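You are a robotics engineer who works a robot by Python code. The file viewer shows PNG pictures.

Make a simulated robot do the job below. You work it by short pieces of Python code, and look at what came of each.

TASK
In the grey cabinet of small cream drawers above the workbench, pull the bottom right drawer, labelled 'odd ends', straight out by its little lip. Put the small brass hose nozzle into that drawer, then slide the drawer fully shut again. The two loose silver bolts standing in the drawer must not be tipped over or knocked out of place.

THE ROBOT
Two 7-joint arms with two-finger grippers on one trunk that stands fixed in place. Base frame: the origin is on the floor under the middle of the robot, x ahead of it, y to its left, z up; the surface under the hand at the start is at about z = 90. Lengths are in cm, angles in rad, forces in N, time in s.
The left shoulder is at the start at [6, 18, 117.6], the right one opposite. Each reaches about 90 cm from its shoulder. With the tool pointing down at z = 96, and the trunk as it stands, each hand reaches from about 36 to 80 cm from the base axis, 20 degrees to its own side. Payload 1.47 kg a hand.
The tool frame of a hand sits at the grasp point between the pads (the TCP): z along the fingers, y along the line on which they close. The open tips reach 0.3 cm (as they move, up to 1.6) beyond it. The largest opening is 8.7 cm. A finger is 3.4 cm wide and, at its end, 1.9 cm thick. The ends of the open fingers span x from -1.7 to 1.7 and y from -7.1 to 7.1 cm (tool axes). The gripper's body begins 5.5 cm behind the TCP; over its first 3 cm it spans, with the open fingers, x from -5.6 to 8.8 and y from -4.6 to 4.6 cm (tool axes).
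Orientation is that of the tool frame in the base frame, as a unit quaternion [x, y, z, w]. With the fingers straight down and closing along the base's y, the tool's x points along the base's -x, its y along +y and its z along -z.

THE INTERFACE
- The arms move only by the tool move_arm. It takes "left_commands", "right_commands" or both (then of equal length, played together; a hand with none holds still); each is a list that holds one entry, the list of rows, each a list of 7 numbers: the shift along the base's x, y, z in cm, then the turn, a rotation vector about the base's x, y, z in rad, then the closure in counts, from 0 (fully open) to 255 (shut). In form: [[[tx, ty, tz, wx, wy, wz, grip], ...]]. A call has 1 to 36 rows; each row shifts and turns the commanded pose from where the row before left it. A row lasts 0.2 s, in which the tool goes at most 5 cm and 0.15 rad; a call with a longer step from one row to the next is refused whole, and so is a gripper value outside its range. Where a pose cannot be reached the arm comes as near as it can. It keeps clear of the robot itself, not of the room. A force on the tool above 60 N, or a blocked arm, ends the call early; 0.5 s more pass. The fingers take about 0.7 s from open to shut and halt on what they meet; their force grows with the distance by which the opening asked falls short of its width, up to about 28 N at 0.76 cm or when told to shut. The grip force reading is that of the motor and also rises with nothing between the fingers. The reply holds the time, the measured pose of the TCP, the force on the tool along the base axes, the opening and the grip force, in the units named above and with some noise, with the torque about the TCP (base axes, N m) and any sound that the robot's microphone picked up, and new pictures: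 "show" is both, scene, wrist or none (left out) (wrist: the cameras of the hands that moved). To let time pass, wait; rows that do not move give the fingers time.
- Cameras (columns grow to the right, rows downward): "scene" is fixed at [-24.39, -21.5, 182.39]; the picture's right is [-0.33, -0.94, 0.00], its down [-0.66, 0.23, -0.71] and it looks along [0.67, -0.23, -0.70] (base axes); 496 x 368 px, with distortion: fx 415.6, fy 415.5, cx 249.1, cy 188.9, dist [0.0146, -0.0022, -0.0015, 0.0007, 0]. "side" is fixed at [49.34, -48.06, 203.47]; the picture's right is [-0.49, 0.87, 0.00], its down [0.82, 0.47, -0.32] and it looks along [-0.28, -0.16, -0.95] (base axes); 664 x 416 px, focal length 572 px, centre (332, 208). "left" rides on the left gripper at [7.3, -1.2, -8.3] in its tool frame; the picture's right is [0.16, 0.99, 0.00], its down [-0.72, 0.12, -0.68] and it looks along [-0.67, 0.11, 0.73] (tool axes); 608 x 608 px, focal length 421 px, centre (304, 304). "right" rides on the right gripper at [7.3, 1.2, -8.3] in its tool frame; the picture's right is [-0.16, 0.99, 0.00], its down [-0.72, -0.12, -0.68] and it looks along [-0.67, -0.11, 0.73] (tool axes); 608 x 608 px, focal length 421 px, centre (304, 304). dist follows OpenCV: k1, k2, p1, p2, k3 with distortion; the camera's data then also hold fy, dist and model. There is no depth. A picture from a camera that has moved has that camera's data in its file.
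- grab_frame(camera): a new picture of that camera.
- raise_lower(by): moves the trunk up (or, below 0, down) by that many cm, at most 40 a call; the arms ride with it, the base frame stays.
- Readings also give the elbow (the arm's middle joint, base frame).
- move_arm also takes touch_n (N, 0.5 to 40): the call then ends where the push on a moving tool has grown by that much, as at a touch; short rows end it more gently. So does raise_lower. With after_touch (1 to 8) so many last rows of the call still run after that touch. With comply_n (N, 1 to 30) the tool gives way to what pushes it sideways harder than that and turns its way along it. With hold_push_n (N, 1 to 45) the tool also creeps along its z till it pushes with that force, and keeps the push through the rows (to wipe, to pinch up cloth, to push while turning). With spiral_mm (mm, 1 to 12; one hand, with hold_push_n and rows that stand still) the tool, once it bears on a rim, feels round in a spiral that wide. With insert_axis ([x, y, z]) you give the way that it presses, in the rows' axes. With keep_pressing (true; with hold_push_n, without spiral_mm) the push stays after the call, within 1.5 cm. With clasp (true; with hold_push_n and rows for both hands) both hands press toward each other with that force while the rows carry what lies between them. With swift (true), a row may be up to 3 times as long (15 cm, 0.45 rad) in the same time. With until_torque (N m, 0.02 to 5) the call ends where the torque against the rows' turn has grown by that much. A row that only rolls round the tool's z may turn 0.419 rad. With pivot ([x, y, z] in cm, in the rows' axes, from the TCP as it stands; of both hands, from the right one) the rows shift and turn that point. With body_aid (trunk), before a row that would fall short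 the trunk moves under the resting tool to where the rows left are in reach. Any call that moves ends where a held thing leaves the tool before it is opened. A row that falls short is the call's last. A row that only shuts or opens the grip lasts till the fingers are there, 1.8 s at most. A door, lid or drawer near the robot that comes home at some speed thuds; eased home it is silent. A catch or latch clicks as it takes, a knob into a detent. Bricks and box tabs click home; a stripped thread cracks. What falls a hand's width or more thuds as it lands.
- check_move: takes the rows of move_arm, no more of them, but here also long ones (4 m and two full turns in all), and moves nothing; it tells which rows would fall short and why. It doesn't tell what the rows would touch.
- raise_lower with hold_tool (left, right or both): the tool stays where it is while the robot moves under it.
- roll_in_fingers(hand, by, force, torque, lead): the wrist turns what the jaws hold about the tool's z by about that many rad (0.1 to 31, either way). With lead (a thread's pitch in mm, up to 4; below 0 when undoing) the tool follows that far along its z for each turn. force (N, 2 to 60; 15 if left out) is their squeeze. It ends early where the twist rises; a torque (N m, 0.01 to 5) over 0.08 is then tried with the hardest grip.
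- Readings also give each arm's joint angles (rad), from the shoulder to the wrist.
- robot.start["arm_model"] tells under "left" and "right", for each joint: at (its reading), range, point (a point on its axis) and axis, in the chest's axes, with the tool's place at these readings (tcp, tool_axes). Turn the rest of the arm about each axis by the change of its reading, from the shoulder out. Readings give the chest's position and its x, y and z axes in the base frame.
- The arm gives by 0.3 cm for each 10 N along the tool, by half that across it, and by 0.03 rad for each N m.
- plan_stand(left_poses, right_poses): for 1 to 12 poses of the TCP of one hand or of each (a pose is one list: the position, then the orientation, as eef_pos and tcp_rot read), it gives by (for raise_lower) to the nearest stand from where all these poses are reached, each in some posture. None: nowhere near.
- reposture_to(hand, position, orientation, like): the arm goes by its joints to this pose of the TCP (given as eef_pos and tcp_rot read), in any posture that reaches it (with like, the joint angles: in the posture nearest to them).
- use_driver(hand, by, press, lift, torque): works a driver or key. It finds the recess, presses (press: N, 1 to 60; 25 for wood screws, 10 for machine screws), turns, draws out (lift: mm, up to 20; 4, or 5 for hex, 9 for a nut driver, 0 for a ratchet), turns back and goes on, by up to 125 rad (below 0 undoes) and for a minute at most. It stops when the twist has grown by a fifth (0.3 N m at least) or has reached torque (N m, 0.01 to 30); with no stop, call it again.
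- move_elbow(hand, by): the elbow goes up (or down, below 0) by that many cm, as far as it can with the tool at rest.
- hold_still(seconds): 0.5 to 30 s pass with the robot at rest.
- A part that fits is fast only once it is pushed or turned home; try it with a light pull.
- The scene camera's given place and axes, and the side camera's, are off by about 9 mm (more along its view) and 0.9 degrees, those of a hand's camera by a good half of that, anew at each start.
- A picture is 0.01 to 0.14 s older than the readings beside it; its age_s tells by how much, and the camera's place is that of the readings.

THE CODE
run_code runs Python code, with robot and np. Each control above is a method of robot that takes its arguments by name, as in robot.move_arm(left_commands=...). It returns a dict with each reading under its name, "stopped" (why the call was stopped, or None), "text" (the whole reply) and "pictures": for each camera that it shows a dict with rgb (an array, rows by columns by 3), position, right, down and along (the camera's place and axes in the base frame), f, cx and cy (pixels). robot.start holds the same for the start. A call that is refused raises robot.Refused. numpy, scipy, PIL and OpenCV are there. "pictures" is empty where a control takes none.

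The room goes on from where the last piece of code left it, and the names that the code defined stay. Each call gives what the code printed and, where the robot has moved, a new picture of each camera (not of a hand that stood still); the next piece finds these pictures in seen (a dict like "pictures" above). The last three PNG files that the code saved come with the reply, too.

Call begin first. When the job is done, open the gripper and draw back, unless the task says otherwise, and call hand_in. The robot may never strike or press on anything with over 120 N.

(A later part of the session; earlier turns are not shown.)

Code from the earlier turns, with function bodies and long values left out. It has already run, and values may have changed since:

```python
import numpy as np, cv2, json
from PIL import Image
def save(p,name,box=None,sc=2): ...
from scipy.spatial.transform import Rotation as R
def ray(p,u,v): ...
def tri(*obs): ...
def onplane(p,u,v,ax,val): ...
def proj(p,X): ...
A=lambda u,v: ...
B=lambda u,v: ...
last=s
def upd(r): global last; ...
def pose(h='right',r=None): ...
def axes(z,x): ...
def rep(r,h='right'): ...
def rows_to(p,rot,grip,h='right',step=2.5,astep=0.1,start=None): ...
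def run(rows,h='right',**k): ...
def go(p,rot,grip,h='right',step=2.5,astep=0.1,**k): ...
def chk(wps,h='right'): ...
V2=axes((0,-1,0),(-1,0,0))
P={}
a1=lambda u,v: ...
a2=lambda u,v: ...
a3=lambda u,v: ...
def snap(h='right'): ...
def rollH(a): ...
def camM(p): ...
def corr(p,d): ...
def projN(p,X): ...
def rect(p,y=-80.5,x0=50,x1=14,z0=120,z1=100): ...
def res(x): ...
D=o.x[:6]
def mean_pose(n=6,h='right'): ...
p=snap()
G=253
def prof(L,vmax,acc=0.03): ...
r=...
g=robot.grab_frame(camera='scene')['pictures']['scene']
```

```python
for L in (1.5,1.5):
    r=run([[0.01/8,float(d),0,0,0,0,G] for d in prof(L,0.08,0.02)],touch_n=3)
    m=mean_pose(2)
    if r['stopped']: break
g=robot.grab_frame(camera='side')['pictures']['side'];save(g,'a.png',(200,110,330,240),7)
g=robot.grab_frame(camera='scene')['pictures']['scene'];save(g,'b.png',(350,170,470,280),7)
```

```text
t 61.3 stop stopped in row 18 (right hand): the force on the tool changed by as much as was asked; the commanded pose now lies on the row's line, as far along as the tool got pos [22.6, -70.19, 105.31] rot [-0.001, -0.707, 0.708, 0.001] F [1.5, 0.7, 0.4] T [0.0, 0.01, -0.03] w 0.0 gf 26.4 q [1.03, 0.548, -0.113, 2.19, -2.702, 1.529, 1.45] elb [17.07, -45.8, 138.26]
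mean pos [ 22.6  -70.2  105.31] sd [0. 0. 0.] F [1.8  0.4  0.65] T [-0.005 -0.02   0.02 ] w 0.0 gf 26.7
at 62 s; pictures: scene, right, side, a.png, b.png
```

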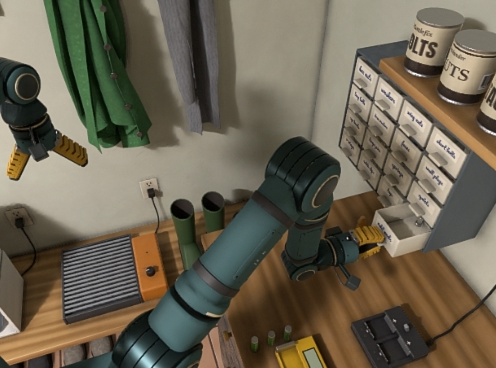

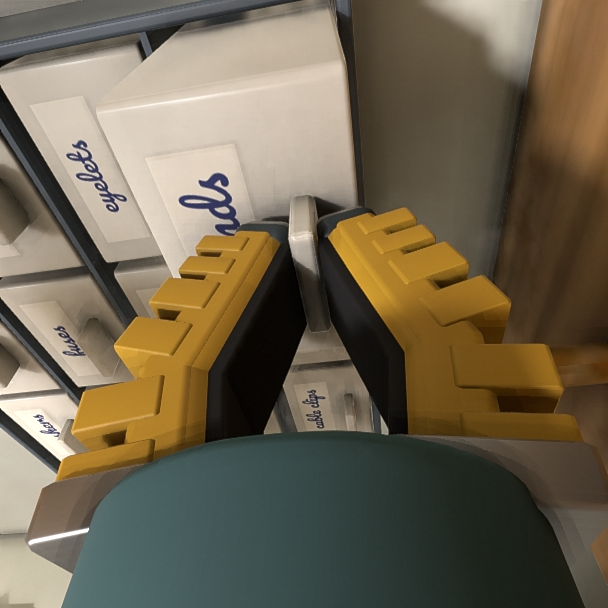

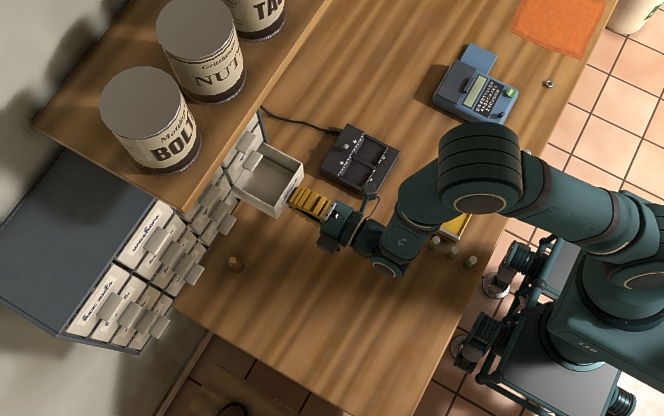

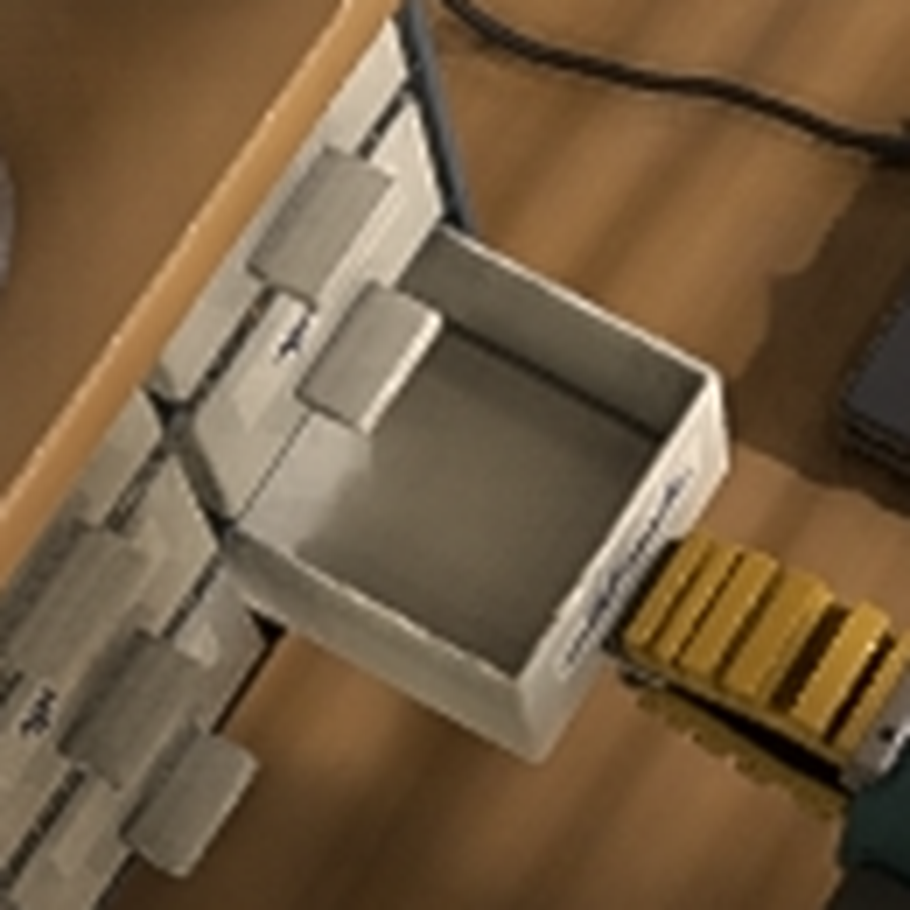

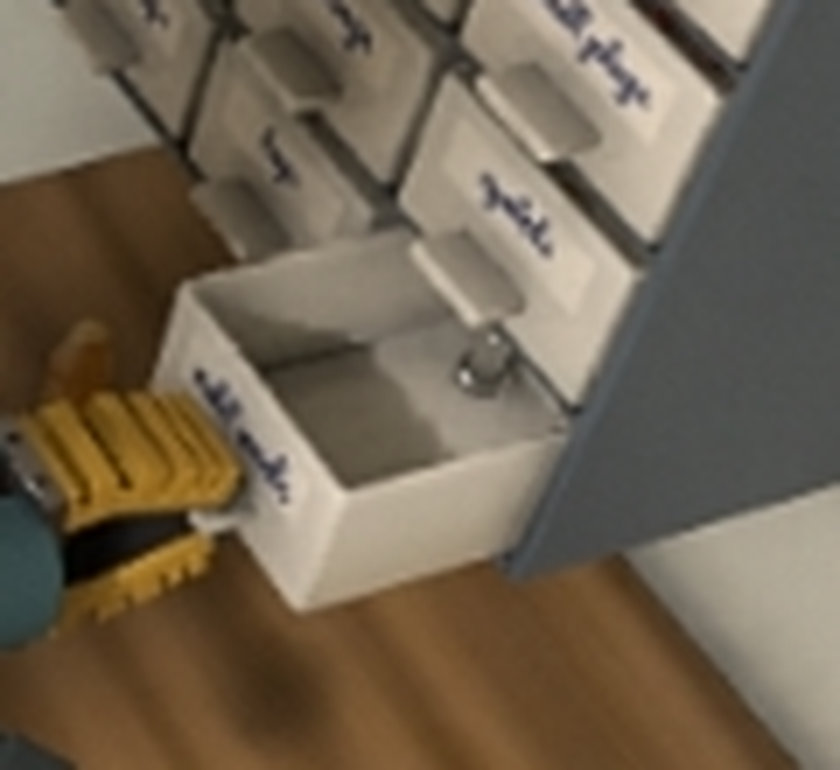

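```python
for i in range(4):
    r=run([[0,0.04,0,0,0,0,G]]*2)
    m=mean_pose(2)
    if last['right_force'][1]<-3: break
```

```text
t 62.9 stop None pos [22.64, -69.97, 105.26] rot [-0.001, -0.706, 0.708, 0.001] F [1.7, -1.5, 2.8] T [-0.03, 0.01, 0.0] w 0.0 gf 26.9 q [1.03, 0.548, -0.115, 2.192, -2.702, 1.534, 1.45] elb [16.7, -45.69, 138.23]
mean pos [ 22.64 -69.96 105.26] sd [0. 0. 0.] F [ 2.   -1.3   2.85] T [-0.015 -0.005  0.   ] w 0.0 gf 26.7
t 64.6 stop None pos [22.61, -69.76, 105.26] rot [-0.001, -0.706, 0.708, 0.001] F [1.6, -0.8, 2.5] T [0.02, 0.04, -0.02] w 0.0 gf 26.7 q [1.03, 0.548, -0.113, 2.194, -2.702, 1.536, 1.452] elb [17.21, -46.12, 138.28]
mean pos [ 22.61 -69.75 105.26] sd [0. 0. 0.] F [ 1.25 -0.9   2.2 ] T [-0.025 -0.005 -0.01 ] w 0.0 gf 26.5
t 66.2 stop None pos [22.54, -69.76, 105.23] rot [-0.001, -0.706, 0.708, 0.001] F [2.7, -1.1, 0.7] T [0.0, 0.02, 0.01] w 0.0 gf 26.9 q [1.028, 0.546, -0.113, 2.197, -2.7, 1.536, 1.452] elb [17.01, -45.95, 138.32]
mean pos [ 22.54 -69.74 105.23] sd [0. 0. 0.] F [ 2.6  -0.45  0.25] T [ 0.   -0.01  0.03] w 0.0 gf 26.5
t 67.7 stop None pos [22.54, -69.74, 105.23] rot [-0.001, -0.706, 0.708, 0.001] F [2.1, -1.3, 0.6] T [0.02, 0.0, 0.04] w 0.0 gf 27.0 q [1.028, 0.546, -0.113, 2.199, -2.7, 1.536, 1.452] elb [17.01, -45.95, 138.32]
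mean pos [ 22.54 -69.74 105.23] sd [0. 0. 0.] F [ 2.85 -0.65  0.35] T [-0.005  0.02   0.005] w 0.0 gf 26.3
at 69 s; pictures: scene, side
```

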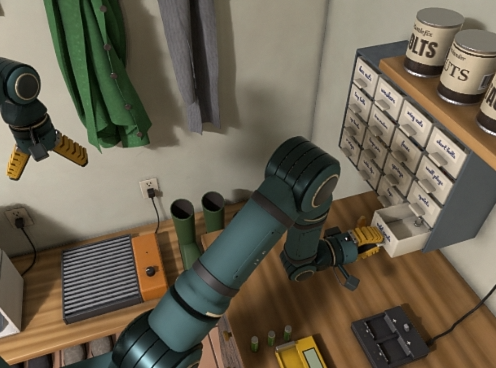

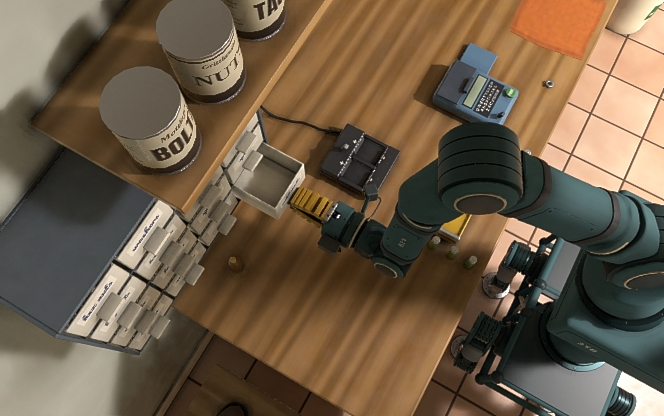

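```python
for L in (0.8,0.8):
    r=run([[0,float(d),0,0,0,0,G] for d in prof(L,0.08,0.02)],touch_n=5)
    m=mean_pose(2)
    if r['stopped']: break
g=robot.grab_frame(camera='side')['pictures']['side'];save(g,'a.png',(200,110,330,240),7)
g=robot.grab_frame(camera='scene')['pictures']['scene'];save(g,'b.png',(350,170,470,280),7)
```

```text
t 71.7 stop None pos [22.6, -69.11, 105.27] rot [-0.001, -0.706, 0.708, 0.001] F [2.3, -1.1, 0.5] T [0.01, -0.02, -0.01] w 0.0 gf 26.5 q [1.021, 0.543, -0.11, 2.222, -2.693, 1.557, 1.456] elb [17.18, -45.95, 138.53]
mean pos [ 22.6  -69.1  105.27] sd [0.   0.01 0.  ] F [ 2.7  -0.45  1.15] T [-0.01   0.01   0.015] w 0.0 gf 26.8
t 75.9 stop None pos [22.38, -68.2, 105.25] rot [-0.001, -0.706, 0.708, 0.001] F [0.4, -1.2, -0.8] T [0.0, -0.02, 0.07] w 0.0 gf 26.5 q [1.014, 0.541, -0.108, 2.246, -2.684, 1.578, 1.459] elb [17.41, -45.74, 138.43]
mean pos [ 22.38 -68.19 105.25] sd [0. 0. 0.] F [-0.15 -0.95 -0.1 ] T [ 0.02  -0.005  0.05 ] w 0.0 gf 26.3
at 77 s; pictures: scene, right, side, a.png, b.png
```

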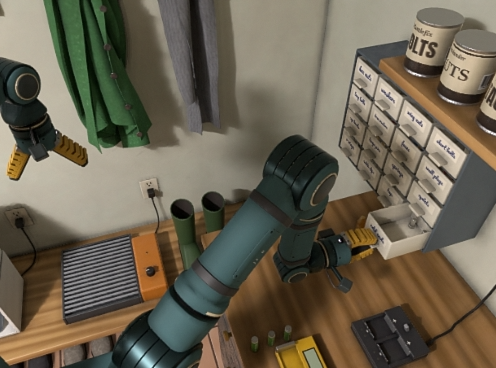

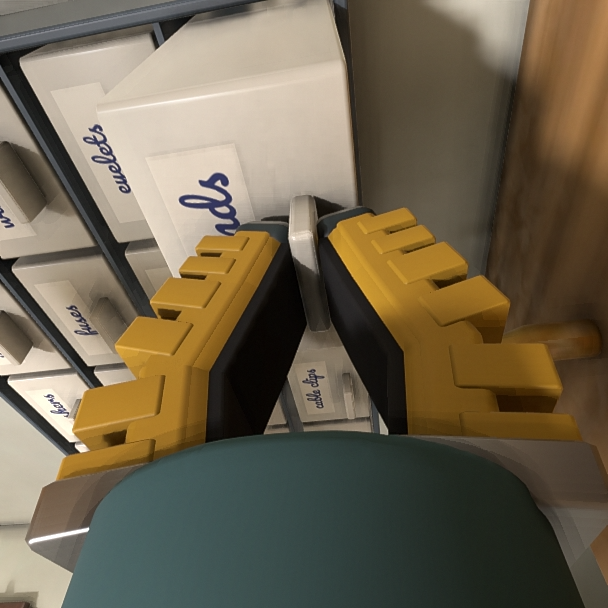

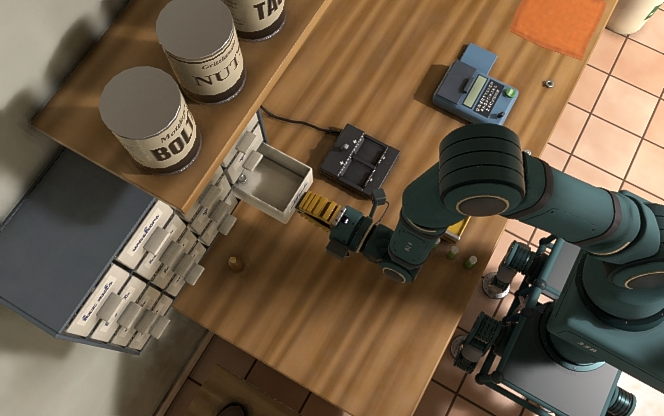

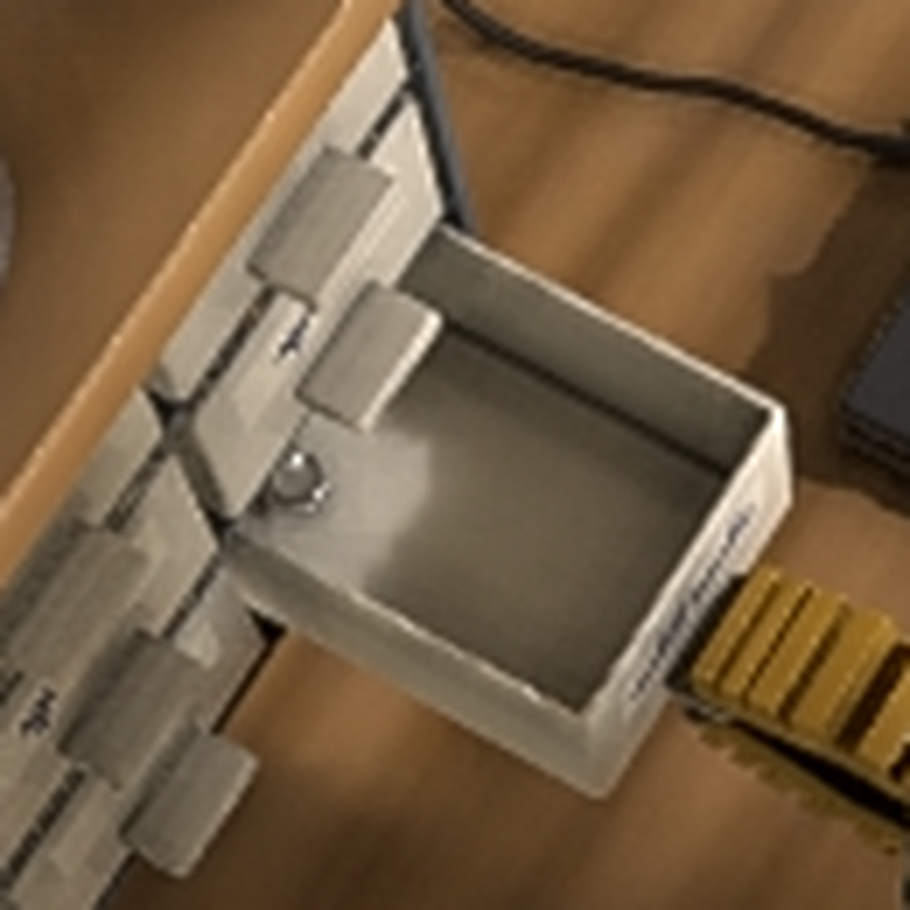

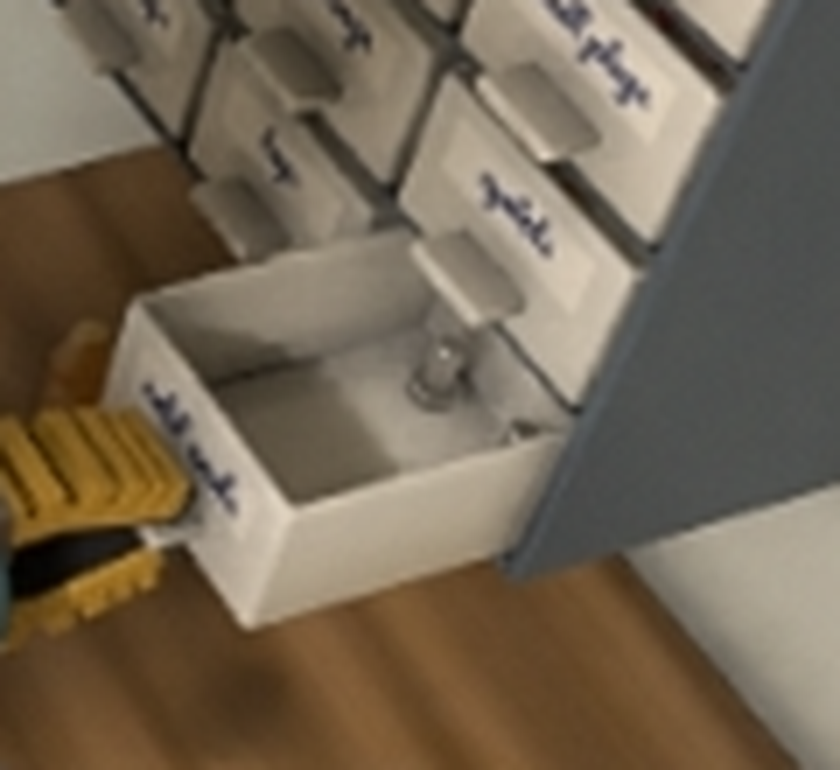

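```python
run([[0,0,0,0,0,0,g] for g in (248,243,238,232,220,200,185)])
m=mean_pose(1)
run([[0,float(d),0,0,0,0,185] for d in prof(3.5,0.4,0.1)])
p_open=snap()
def tilt(th,yaw=0):
    # fingers down, leaning th rad with the hand toward +y, camera on the +y side; yaw about the vertical
    return R.from_rotvec([0,0,yaw])*axes((0,-np.sin(th),-np.cos(th)),(0,1,0))
def tiltH(th,yaw=0):
    return R.from_rotvec([0,0,yaw])*axes((0,-np.sin(th),-np.cos(th)),(0,-1,1))
p0,_=pose()
chk([((22.4,-65,118),V2),((22.4,-68,118),tiltH(0.9))])
chk([((22.4,-65,118),V2),((24,-66,120),axes((0,-.5,-.86),(-1,0,0))),((22.4,-68,118),tilt(0.3))])
```

```text
t 79.1 stop None pos [22.38, -68.21, 105.25] rot [-0.001, -0.706, 0.708, 0.001] F [-1.0, -0.6, -0.2] T [0.0, -0.02, 0.04] w 2.56 gf 4.5 q [1.014, 0.541, -0.108, 2.244, -2.684, 1.578, 1.459] elb [17.41, -45.74, 138.43]
mean pos [ 22.38 -68.21 105.25] sd [0. 0. 0.] F [-0.2 -0.3 -0.4] T [ 0.01 -0.03 -0.02] w 2.56 gf 4.7
t 82.2 stop None pos [22.4, -64.48, 105.22] rot [-0.001, -0.706, 0.708, 0.001] F [0.4, -0.2, -0.1] T [0.01, -0.01, 0.03] w 2.56 gf 4.8 q [0.983, 0.539, -0.093, 2.339, -2.644, 1.669, 1.484] elb [17.69, -44.99, 138.88]
every row is in reach
every row is in reach
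at 82 s; pictures: scene, right, side
```

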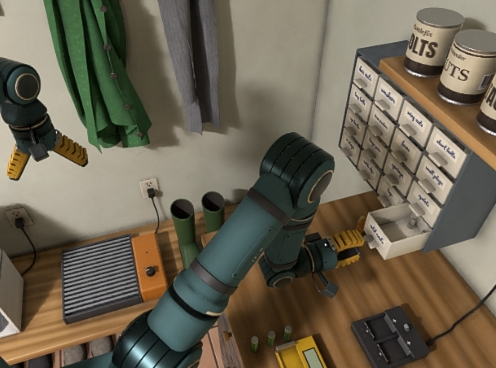

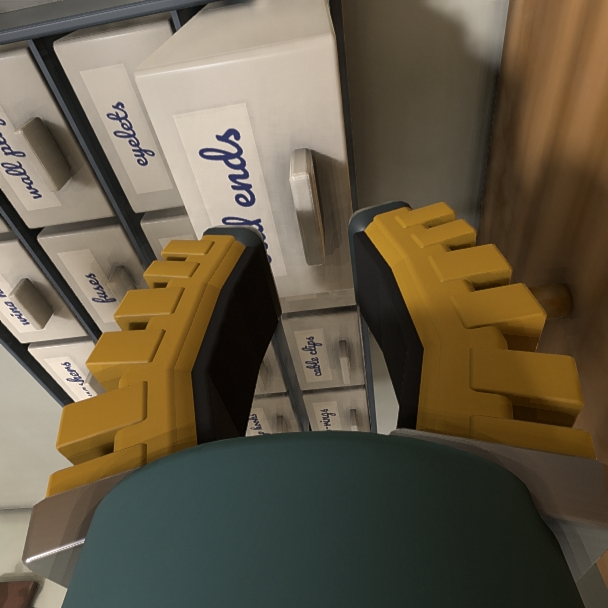

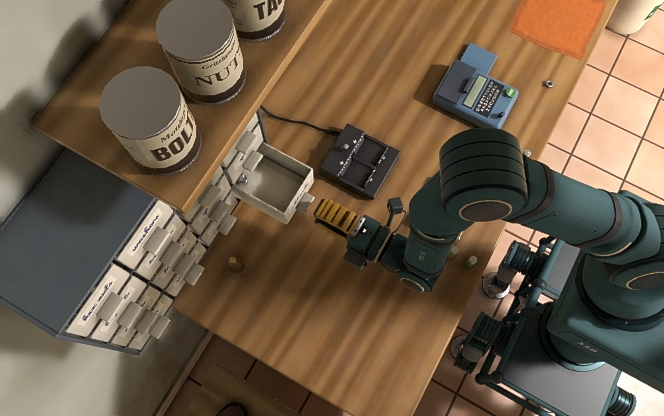

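```python
go((22.4,-64.5,117),V2,185)
go((24,-64,118),axes((0,-.6,-.8),(-1,0,0)),185)
go((22.4,-67,116),tilt(0.25),100)
p=snap()
go((22.4,-70,116),tilt(0.25),100)
p2=snap()
Image.fromarray(np.hstack([p['rgb'],p2['rgb']])).save('a.png')
```

```text
t 83.7 stop None pos [22.36, -64.52, 117.02] rot [-0.001, 0.71, -0.704, 0.002] F [0.6, -0.2, 0.0] T [-0.01, -0.03, -0.04] w 2.56 gf 4.6 q [0.922, 0.155, -0.089, 2.421, -2.609, 1.417, 1.29] elb [11.51, -37.45, 148.42]
t 86.1 stop None pos [24.1, -64.12, 118.04] rot [0.0, 0.948, -0.319, -0.002] F [0.1, 0.0, 0.4] T [-0.01, 0.0, -0.01] w 2.56 gf 5.0 q [0.869, -0.098, -0.098, 2.075, -1.152, 0.562, -0.136] elb [5.64, -31.04, 151.66]
t 90.0 stop None pos [22.22, -67.16, 116.04] rot [0.703, 0.7, -0.092, 0.09] F [-0.1, -0.5, -0.5] T [0.02, -0.02, 0.03] w 5.42 gf 4.0 q [0.939, 0.059, -0.211, 1.766, -0.325, 0.782, 0.599] elb [9.02, -35.28, 149.68]
t 90.9 stop None pos [22.5, -69.89, 115.85] rot [0.7, 0.703, -0.084, 0.087] F [-0.2, -0.1, 0.5] T [0.01, -0.01, 0.03] w 5.42 gf 3.3 q [0.969, 0.127, -0.223, 1.656, -0.25, 0.82, 0.504] elb [9.9, -36.82, 148.32]
at 91 s; pictures: scene, right, side, a.png
```

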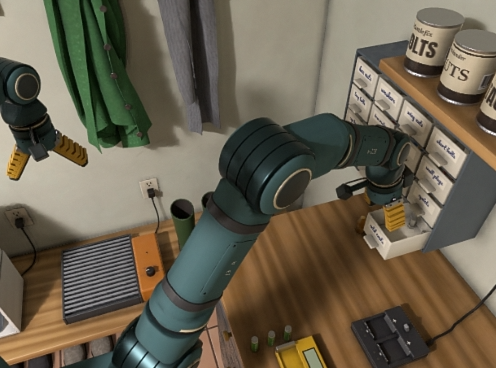

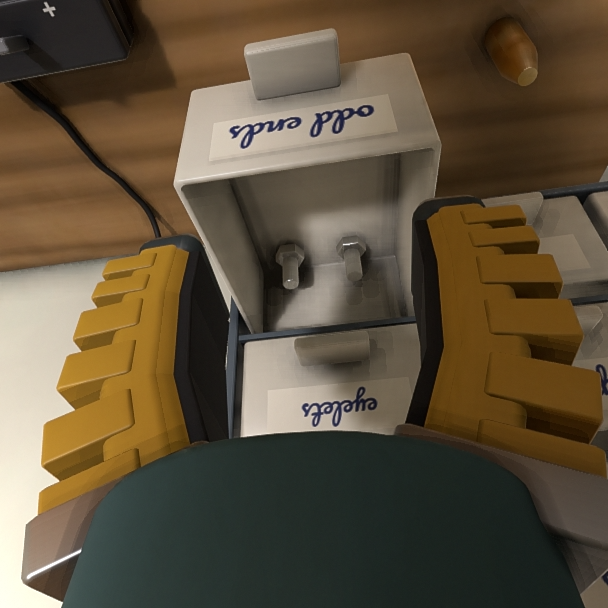

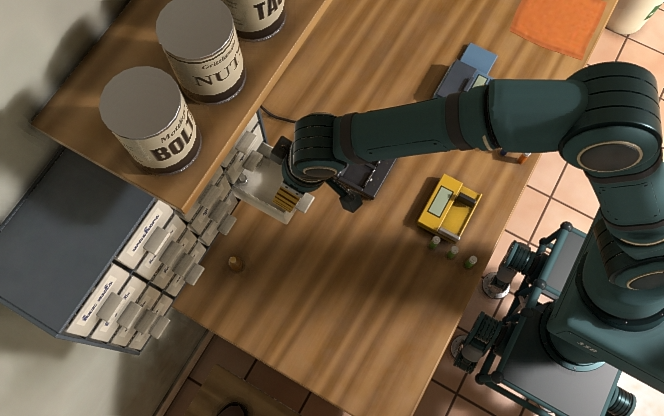

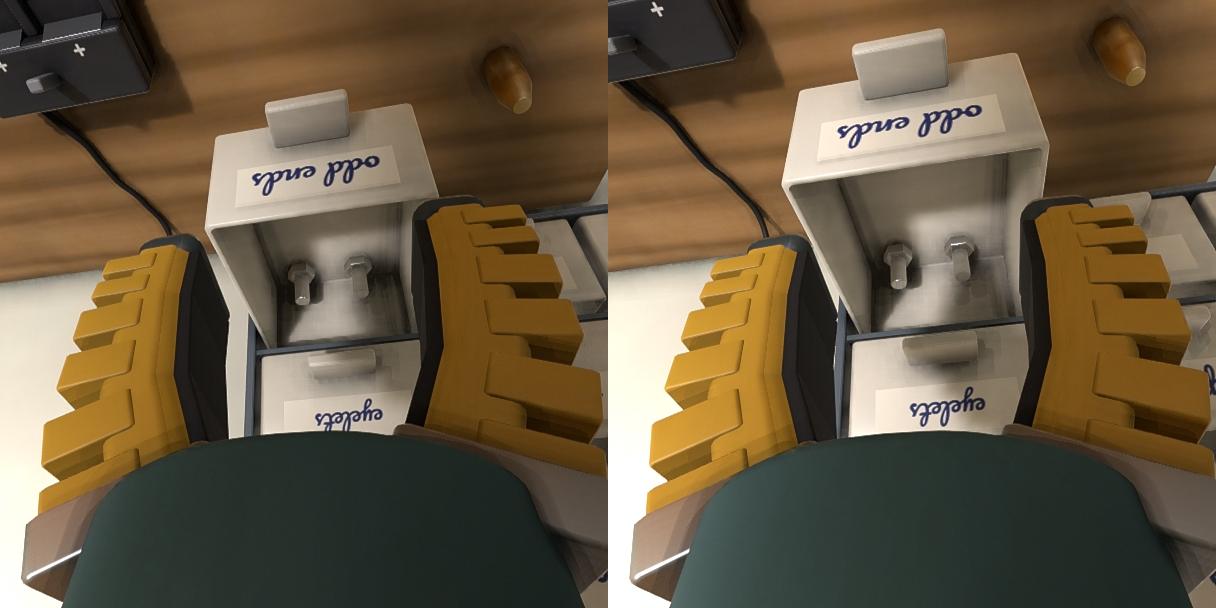

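```python
q1=corr(p,D);q2=corr(p2,D);ref_in=p2
for n,(u,v),z in [('rim FL',(175,183),109.87),('rim FR',(441,145),109.87),('inner FL',(181,187),109.87),('inner FR',(435,151),109.87),('bolt1 head',(289,253),104.7),('bolt2 head',(352,245),104.7),('lip',(245,48),105.3),('lip',(337,33),105.3),('noz top',(528,76),95.7),('noz base front',(499,17),90.6)]:
    print(n,onplane(q2,u,v,2,z))
print('noz top',tri((q2,528,76),(q1,523,105),(P[1],225+246/8,355+195/8),(P[2],240+300/8,340+160/8)))
print('bolt top',tri((q2,291,283),(q1,302,300)),tri((q2,355,275),(q1,362,292)))
print('bolt1 head',tri((q2,289,253),(q1,301,272),(P[1],320+518/5,140+187/5)) )
# finger outline in tool frame
pt,rt=np.array([22.4,-64.48,105.22]),R.from_quat([-0.001,-0.706,0.708,0.001])
qo=corr(p_open,D)
def tool_pt(q,pt,rt,u,v,ax,val):
    o,d=ray(q,u,v);o=rt.inv().apply(o-pt);d=rt.inv().apply(d);return (o+d*(val-o[ax])/d[ax]).round(2)
for uv in [(352,215),(405,201),(445,203),(455,216),(475,228),(510,265),(545,315),(580,375),(598,440),(207,230),(162,250),(145,275),(115,315),(88,362),(58,440),(30,515)]:
    print(uv,tool_pt(qo,pt,rt,*uv,0,1.7))
save(p2,'a.png',(160,20,560,340),3)
```

```text
rim FL [ 17.78 -70.23 109.87]
rim FR [ 27.25 -70.36 109.87]
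inner FL [ 17.92 -70.44 109.87]
inner FR [ 27.07 -70.57 109.87]
bolt1 head [ 20.12 -80.87 104.7 ]
bolt2 head [ 24.12 -80.91 104.7 ]
lip [ 20.77 -68.23 105.3 ]
lip [ 24.24 -68.31 105.3 ]
noz top [ 36.54 -77.29  95.7 ]
noz base front [ 35.89 -75.87  90.6 ]
noz top (array([ 36.5 , -77.23,  95.8 ]), [0.0, 0.16, 0.07, 0.1])
bolt top (array([ 19.77, -83.22, 105.33]), [0.04, 0.04]) (array([ 24.12, -83.71, 104.96]), [0.01, 0.01])
bolt1 head (array([ 23.29, -66.96, 116.5 ]), [0.86, 1.54, 2.15])
(352, 215) [1.7  1.29 1.3 ]
(405, 201) [1.7  2.67 1.62]
(445, 203) [1.7  3.58 1.25]
(455, 216) [1.7  3.66 0.62]
(475, 228) [1.7  3.95 0.03]
(510, 265) [ 1.7   4.22 -1.38]
(545, 315) [ 1.7   4.31 -2.82]
(580, 375) [ 1.7   4.3  -4.12]
(598, 440) [ 1.7   4.05 -5.18]
(207, 230) [ 1.7  -2.59  1.57]
(162, 250) [ 1.7  -3.69  0.89]
(145, 275) [ 1.7  -3.86 -0.1 ]
(115, 315) [ 1.7  -4.17 -1.44]
(88, 362) [ 1.7  -4.28 -2.75]
(58, 440) [ 1.7  -4.13 -4.45]
(30, 515) [ 1.7  -4.02 -5.66]
at 91 s; pictures: a.png
```

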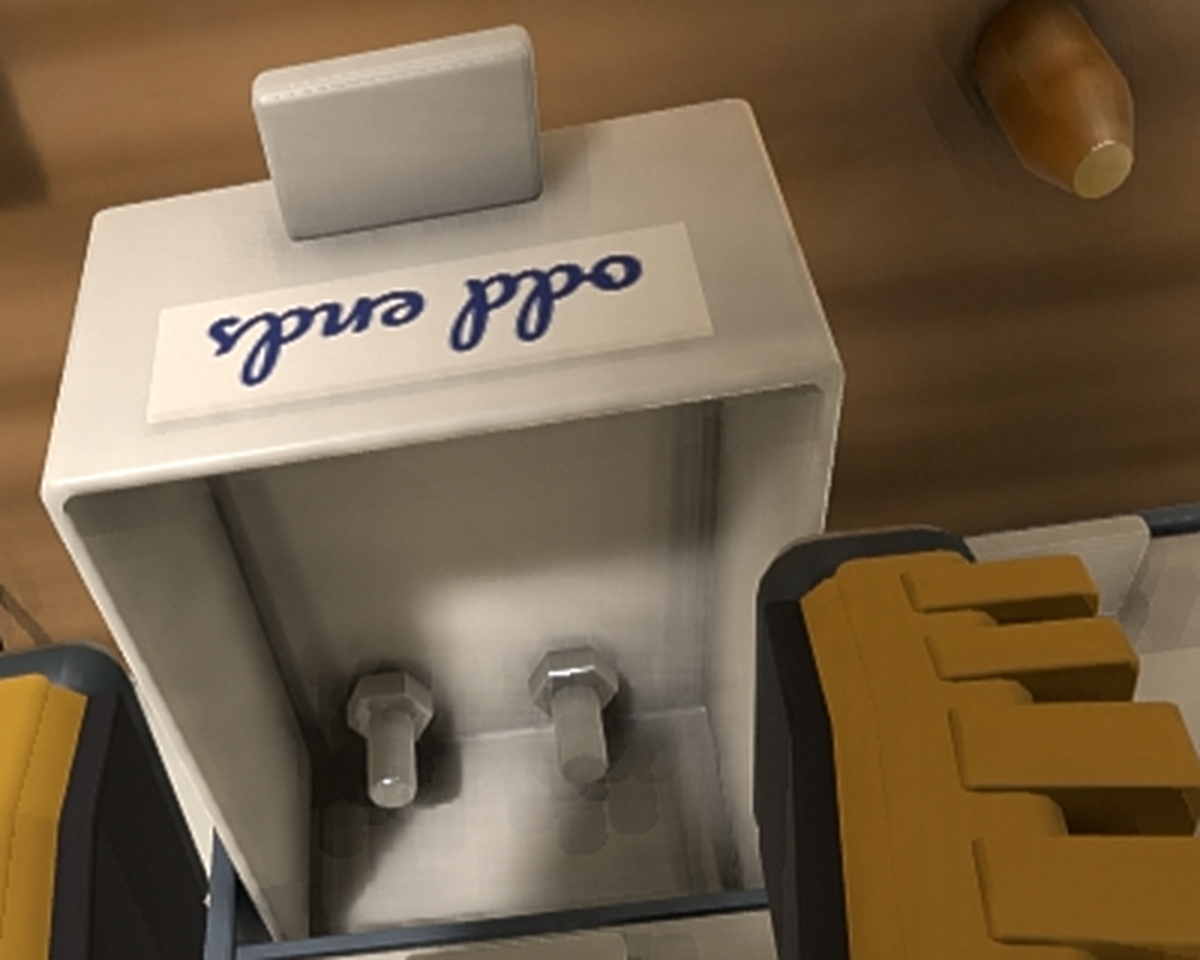

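```python
T=tilt(np.radians(30))
chk([((36.5,-66,116),T),((36.5,-68,99),T),((36.5,-77.2,93.9),T),((36.5,-68,95),T),((36.5,-68,116),T),((22.5,-72,116),T),((22.5,-74.8,107.3),T)])
go((36.5,-66,116),T,120)
go((36.5,-69,100),T,120)
pa=snap()
go((36.5,-72,96),T,120,step=1.2)
pb=snap()
Image.fromarray(np.hstack([pa['rgb'],pb['rgb']])).save('a.png')
```

```text
every row is in reach
t 92.7 stop None pos [36.5, -66.11, 116.28] rot [0.684, 0.682, -0.183, 0.183] F [-0.1, 0.4, -0.6] T [-0.01, -0.01, 0.01] w 4.74 gf 4.1 q [0.7, 0.188, -0.105, 1.716, -0.871, 0.747, 1.292] elb [14.02, -36.42, 147.82]
t 94.6 stop None pos [36.47, -68.93, 99.62] rot [0.684, 0.682, -0.183, 0.182] F [0.1, -0.1, 0.0] T [0.0, 0.0, -0.02] w 4.74 gf 4.2 q [0.703, 0.506, -0.271, 1.719, -1.093, 0.422, 1.592] elb [21.24, -41.84, 140.96]
t 96.0 stop None pos [36.56, -71.98, 96.15] rot [0.683, 0.683, -0.184, 0.183] F [0.2, 0.4, -0.3] T [0.05, -0.01, 0.03] w 4.74 gf 4.1 q [0.792, 0.613, -0.232, 1.604, -1.082, 0.393, 1.55] elb [22.02, -43.76, 137.25]
at 96 s; pictures: scene, right, side, a.png
```

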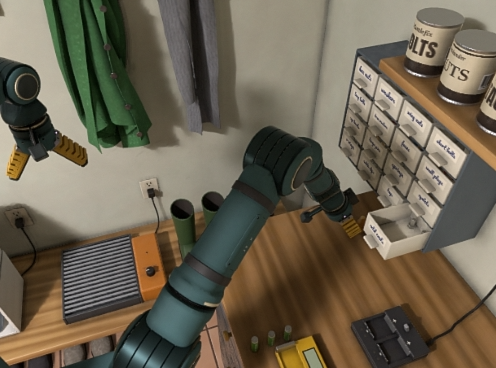

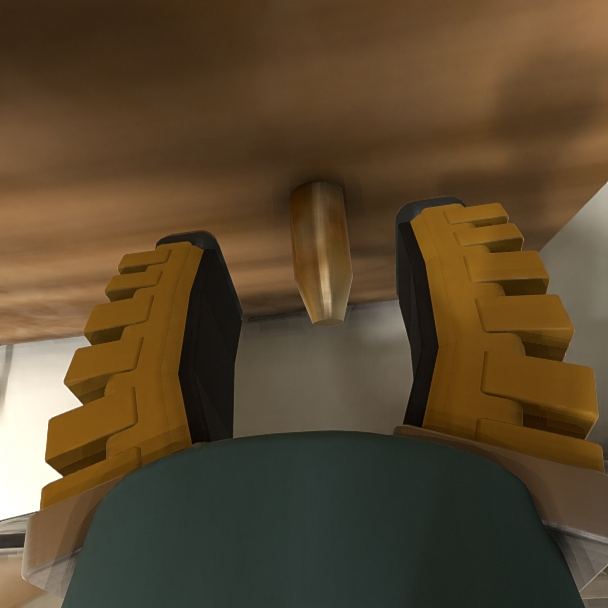

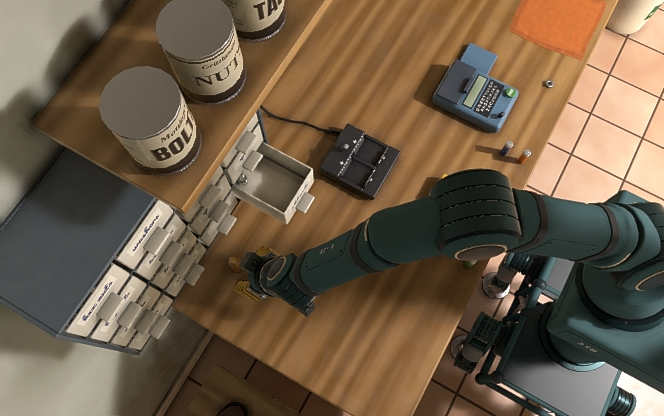

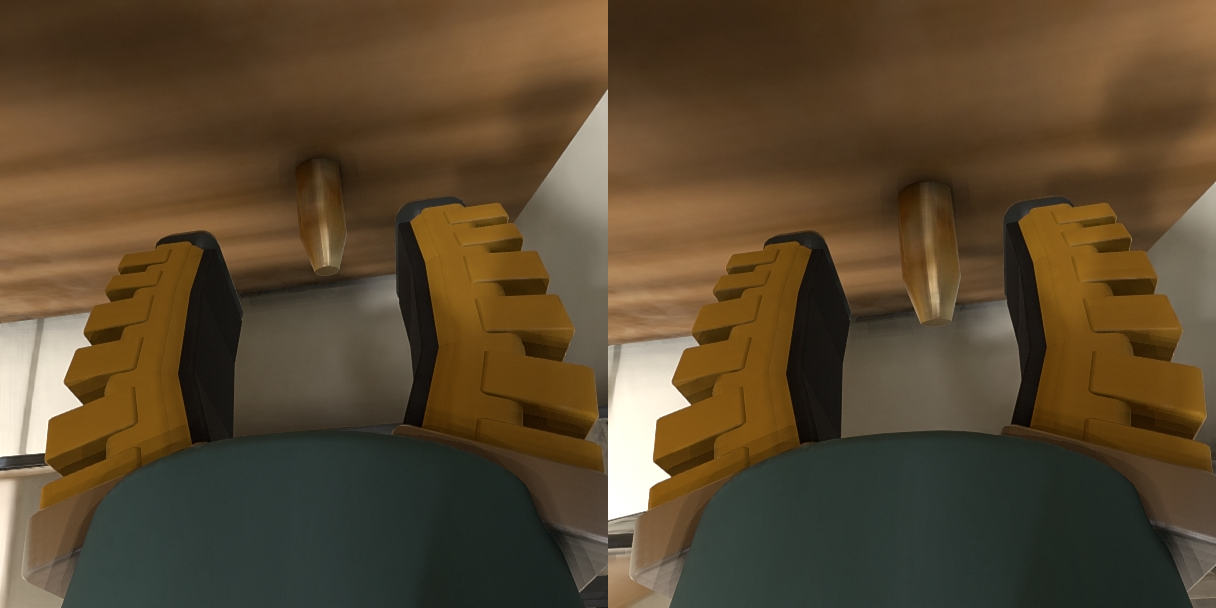

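```python
qa,qb=corr(pa,D),corr(pb,D)
print(tri((qb,328,322),(qa,327,271),(q2,528,76),(P[2],240+300/8,340+160/8)))
for n,uv in [('baseL',(289,197)),('baseR',(344,190)),('shL',(296,282)),('shR',(353,275)),('topL',(312,323)),('topR',(344,319))]:
    print(n,onplane(qb,*uv,1,-77.2))
print(onplane(qb,316,181,1,-76.15))
save(pb,'a.png',(240,160,400,340),6)
```

```text
(array([ 36.62, -77.49,  95.5 ]), [0.04, 0.01, 0.07, 0.09])
baseL [ 35.47 -77.2   89.82]
baseR [ 37.84 -77.2   89.88]
shL [ 35.48 -77.2   93.73]
shR [ 37.78 -77.2   93.74]
topL [ 35.98 -77.2   95.5 ]
topR [ 37.24 -77.2   95.49]
[ 36.76 -76.15  89.93]
at 96 s; pictures: a.png
```

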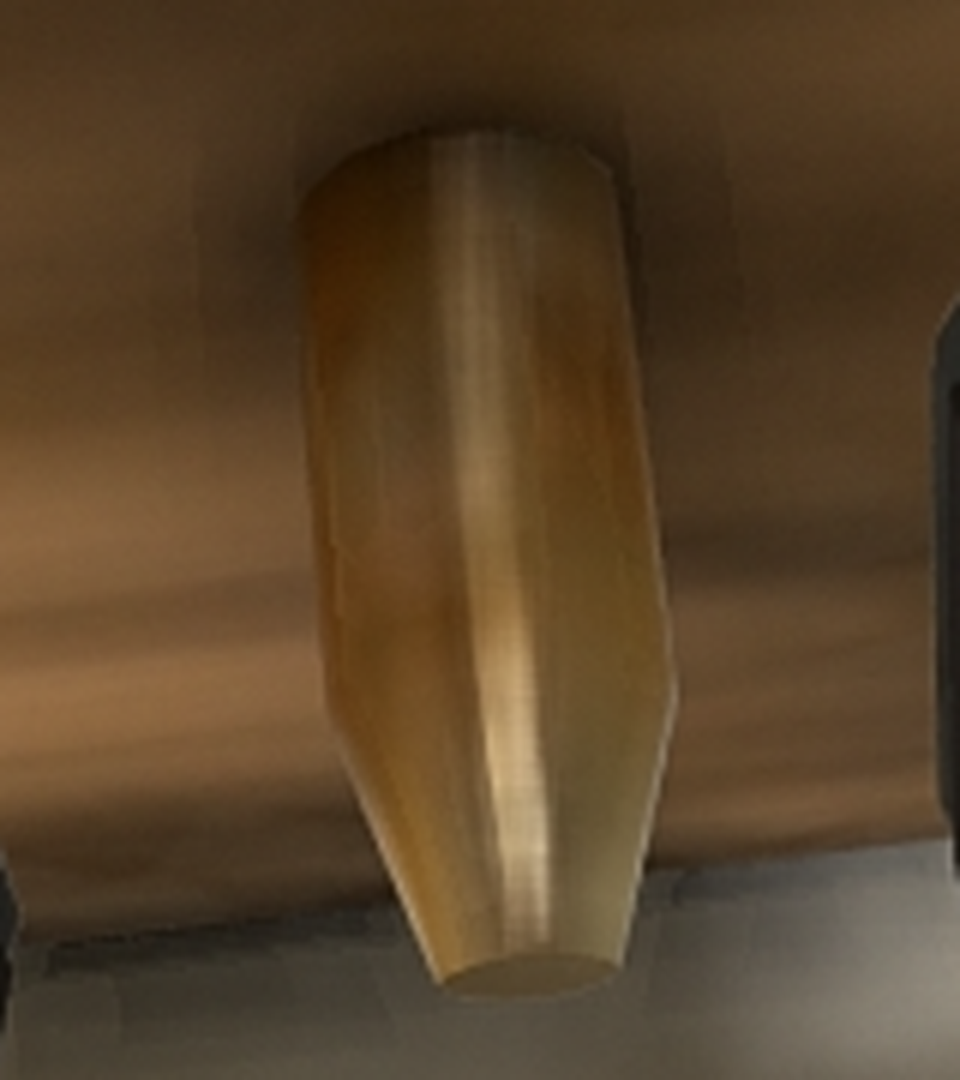

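```python
go((36.62,-74.5,94.2),T,130,step=0.5,touch_n=4)
go((36.62,-76.95,93.7),T,130,step=0.3,touch_n=4)
pc=snap();save(pc,'a.png',(140,120,480,440),3)
qc=corr(pc,D)
```

```text
t 97.8 stop None pos [36.62, -74.49, 94.19] rot [0.683, 0.683, -0.184, 0.183] F [0.4, -0.2, -1.0] T [0.03, 0.04, 0.01] w 4.46 gf 4.0 q [0.855, 0.686, -0.195, 1.501, -1.035, 0.393, 1.478] elb [22.23, -45.56, 134.8]
t 100.1 stop None pos [36.77, -76.84, 93.72] rot [0.683, 0.683, -0.184, 0.183] F [0.4, 0.9, 1.4] T [0.0, -0.01, -0.01] w 4.46 gf 4.3 q [0.922, 0.728, -0.138, 1.4, -0.976, 0.424, 1.372] elb [21.76, -46.95, 132.93]
at 100 s; pictures: scene, right, side, a.png
```

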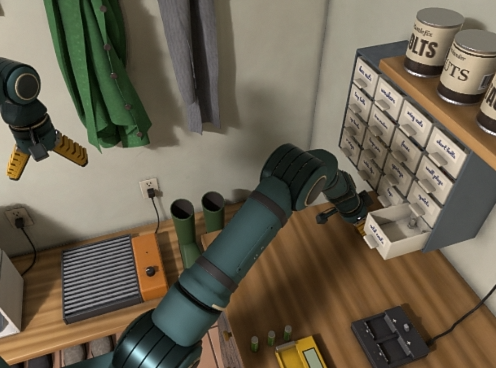

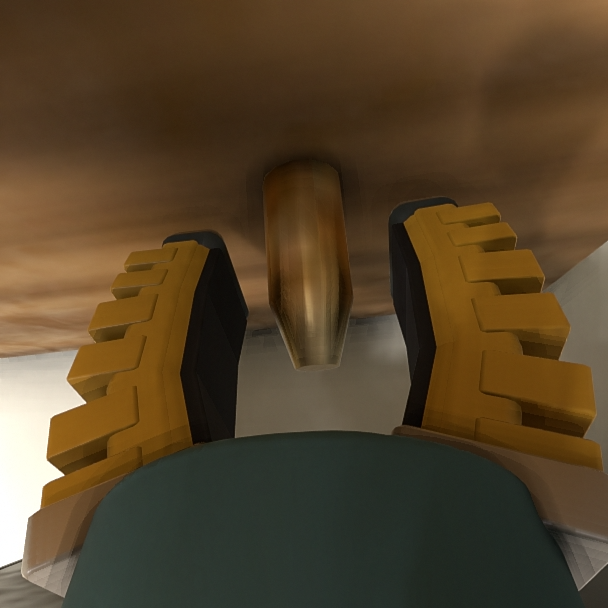

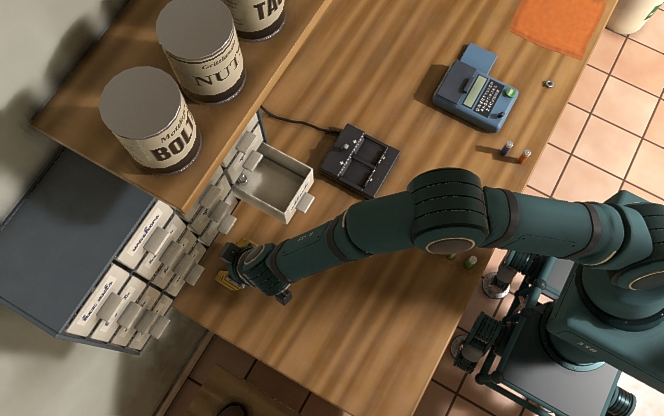

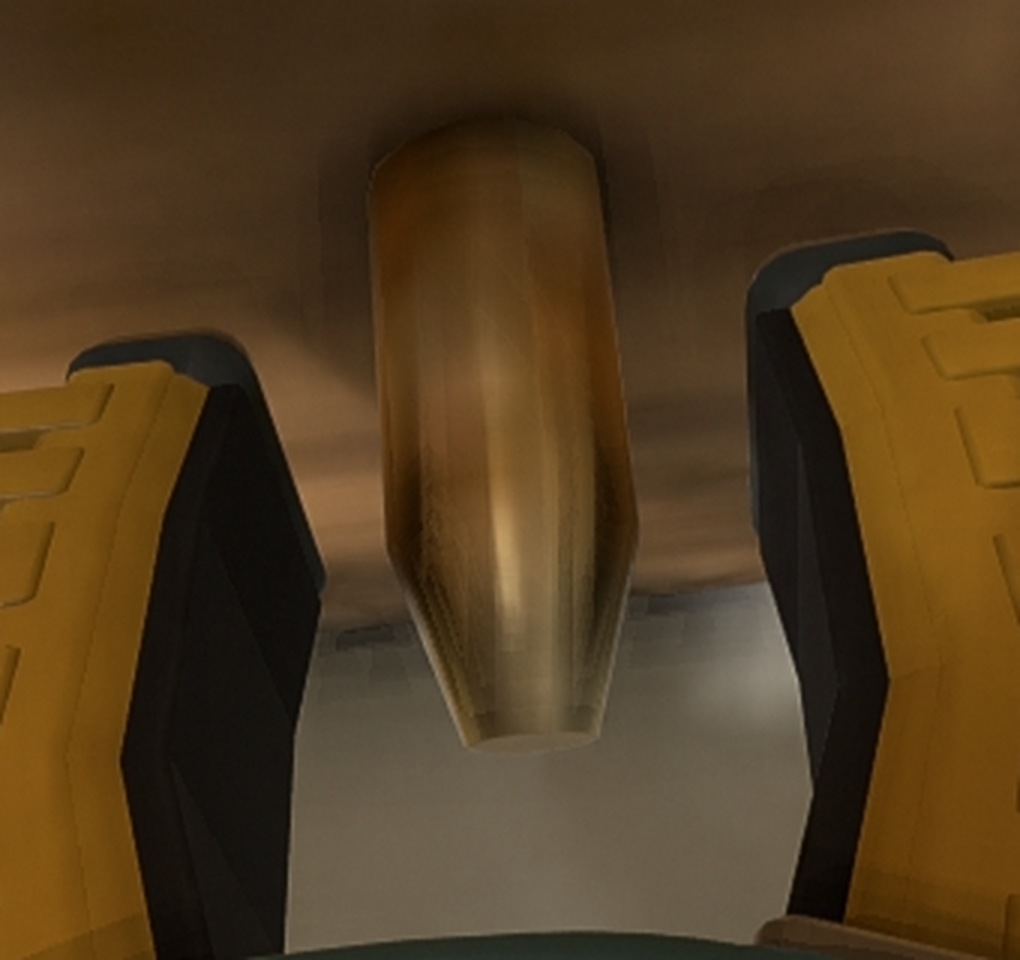

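```python
print(onplane(qc,140+388/3,120+550/3,1,-77.3),onplane(qc,140+638/3,120+530/3,1,-77.3))
run([[-0.02,-0.07,-0.03,0,0,0,130]]*2)
run([[0,0,0,0,0,0,g] for g in (150,168,178,186,194,202,210)])
m=mean_pose(2)
pg=snap();save(pg,'a.png',(140,120,480,440),3)
```

```text
[ 35.45 -77.3   93.59] [ 37.77 -77.3   93.68]
t 100.6 stop None pos [36.69, -76.94, 93.86] rot [0.683, 0.683, -0.184, 0.183] F [-0.3, 0.0, 0.4] T [0.03, 0.01, -0.02] w 4.46 gf 3.9 q [0.925, 0.731, -0.134, 1.393, -0.972, 0.424, 1.368] elb [22.1, -47.15, 133.06]
t 103.9 stop None pos [36.58, -77.02, 93.68] rot [0.683, 0.683, -0.184, 0.184] F [-1.4, -0.8, 1.5] T [0.02, 0.01, 0.01] w 1.86 gf 13.9 q [0.929, 0.731, -0.133, 1.391, -0.97, 0.424, 1.363] elb [21.76, -47.16, 132.98]
mean pos [ 36.58 -77.02  93.67] sd [0. 0. 0.] F [-0.45 -0.75  1.7 ] T [-0.01  -0.02   0.015] w 1.94 gf 12.4
at 105 s; pictures: scene, right, side, a.png
```

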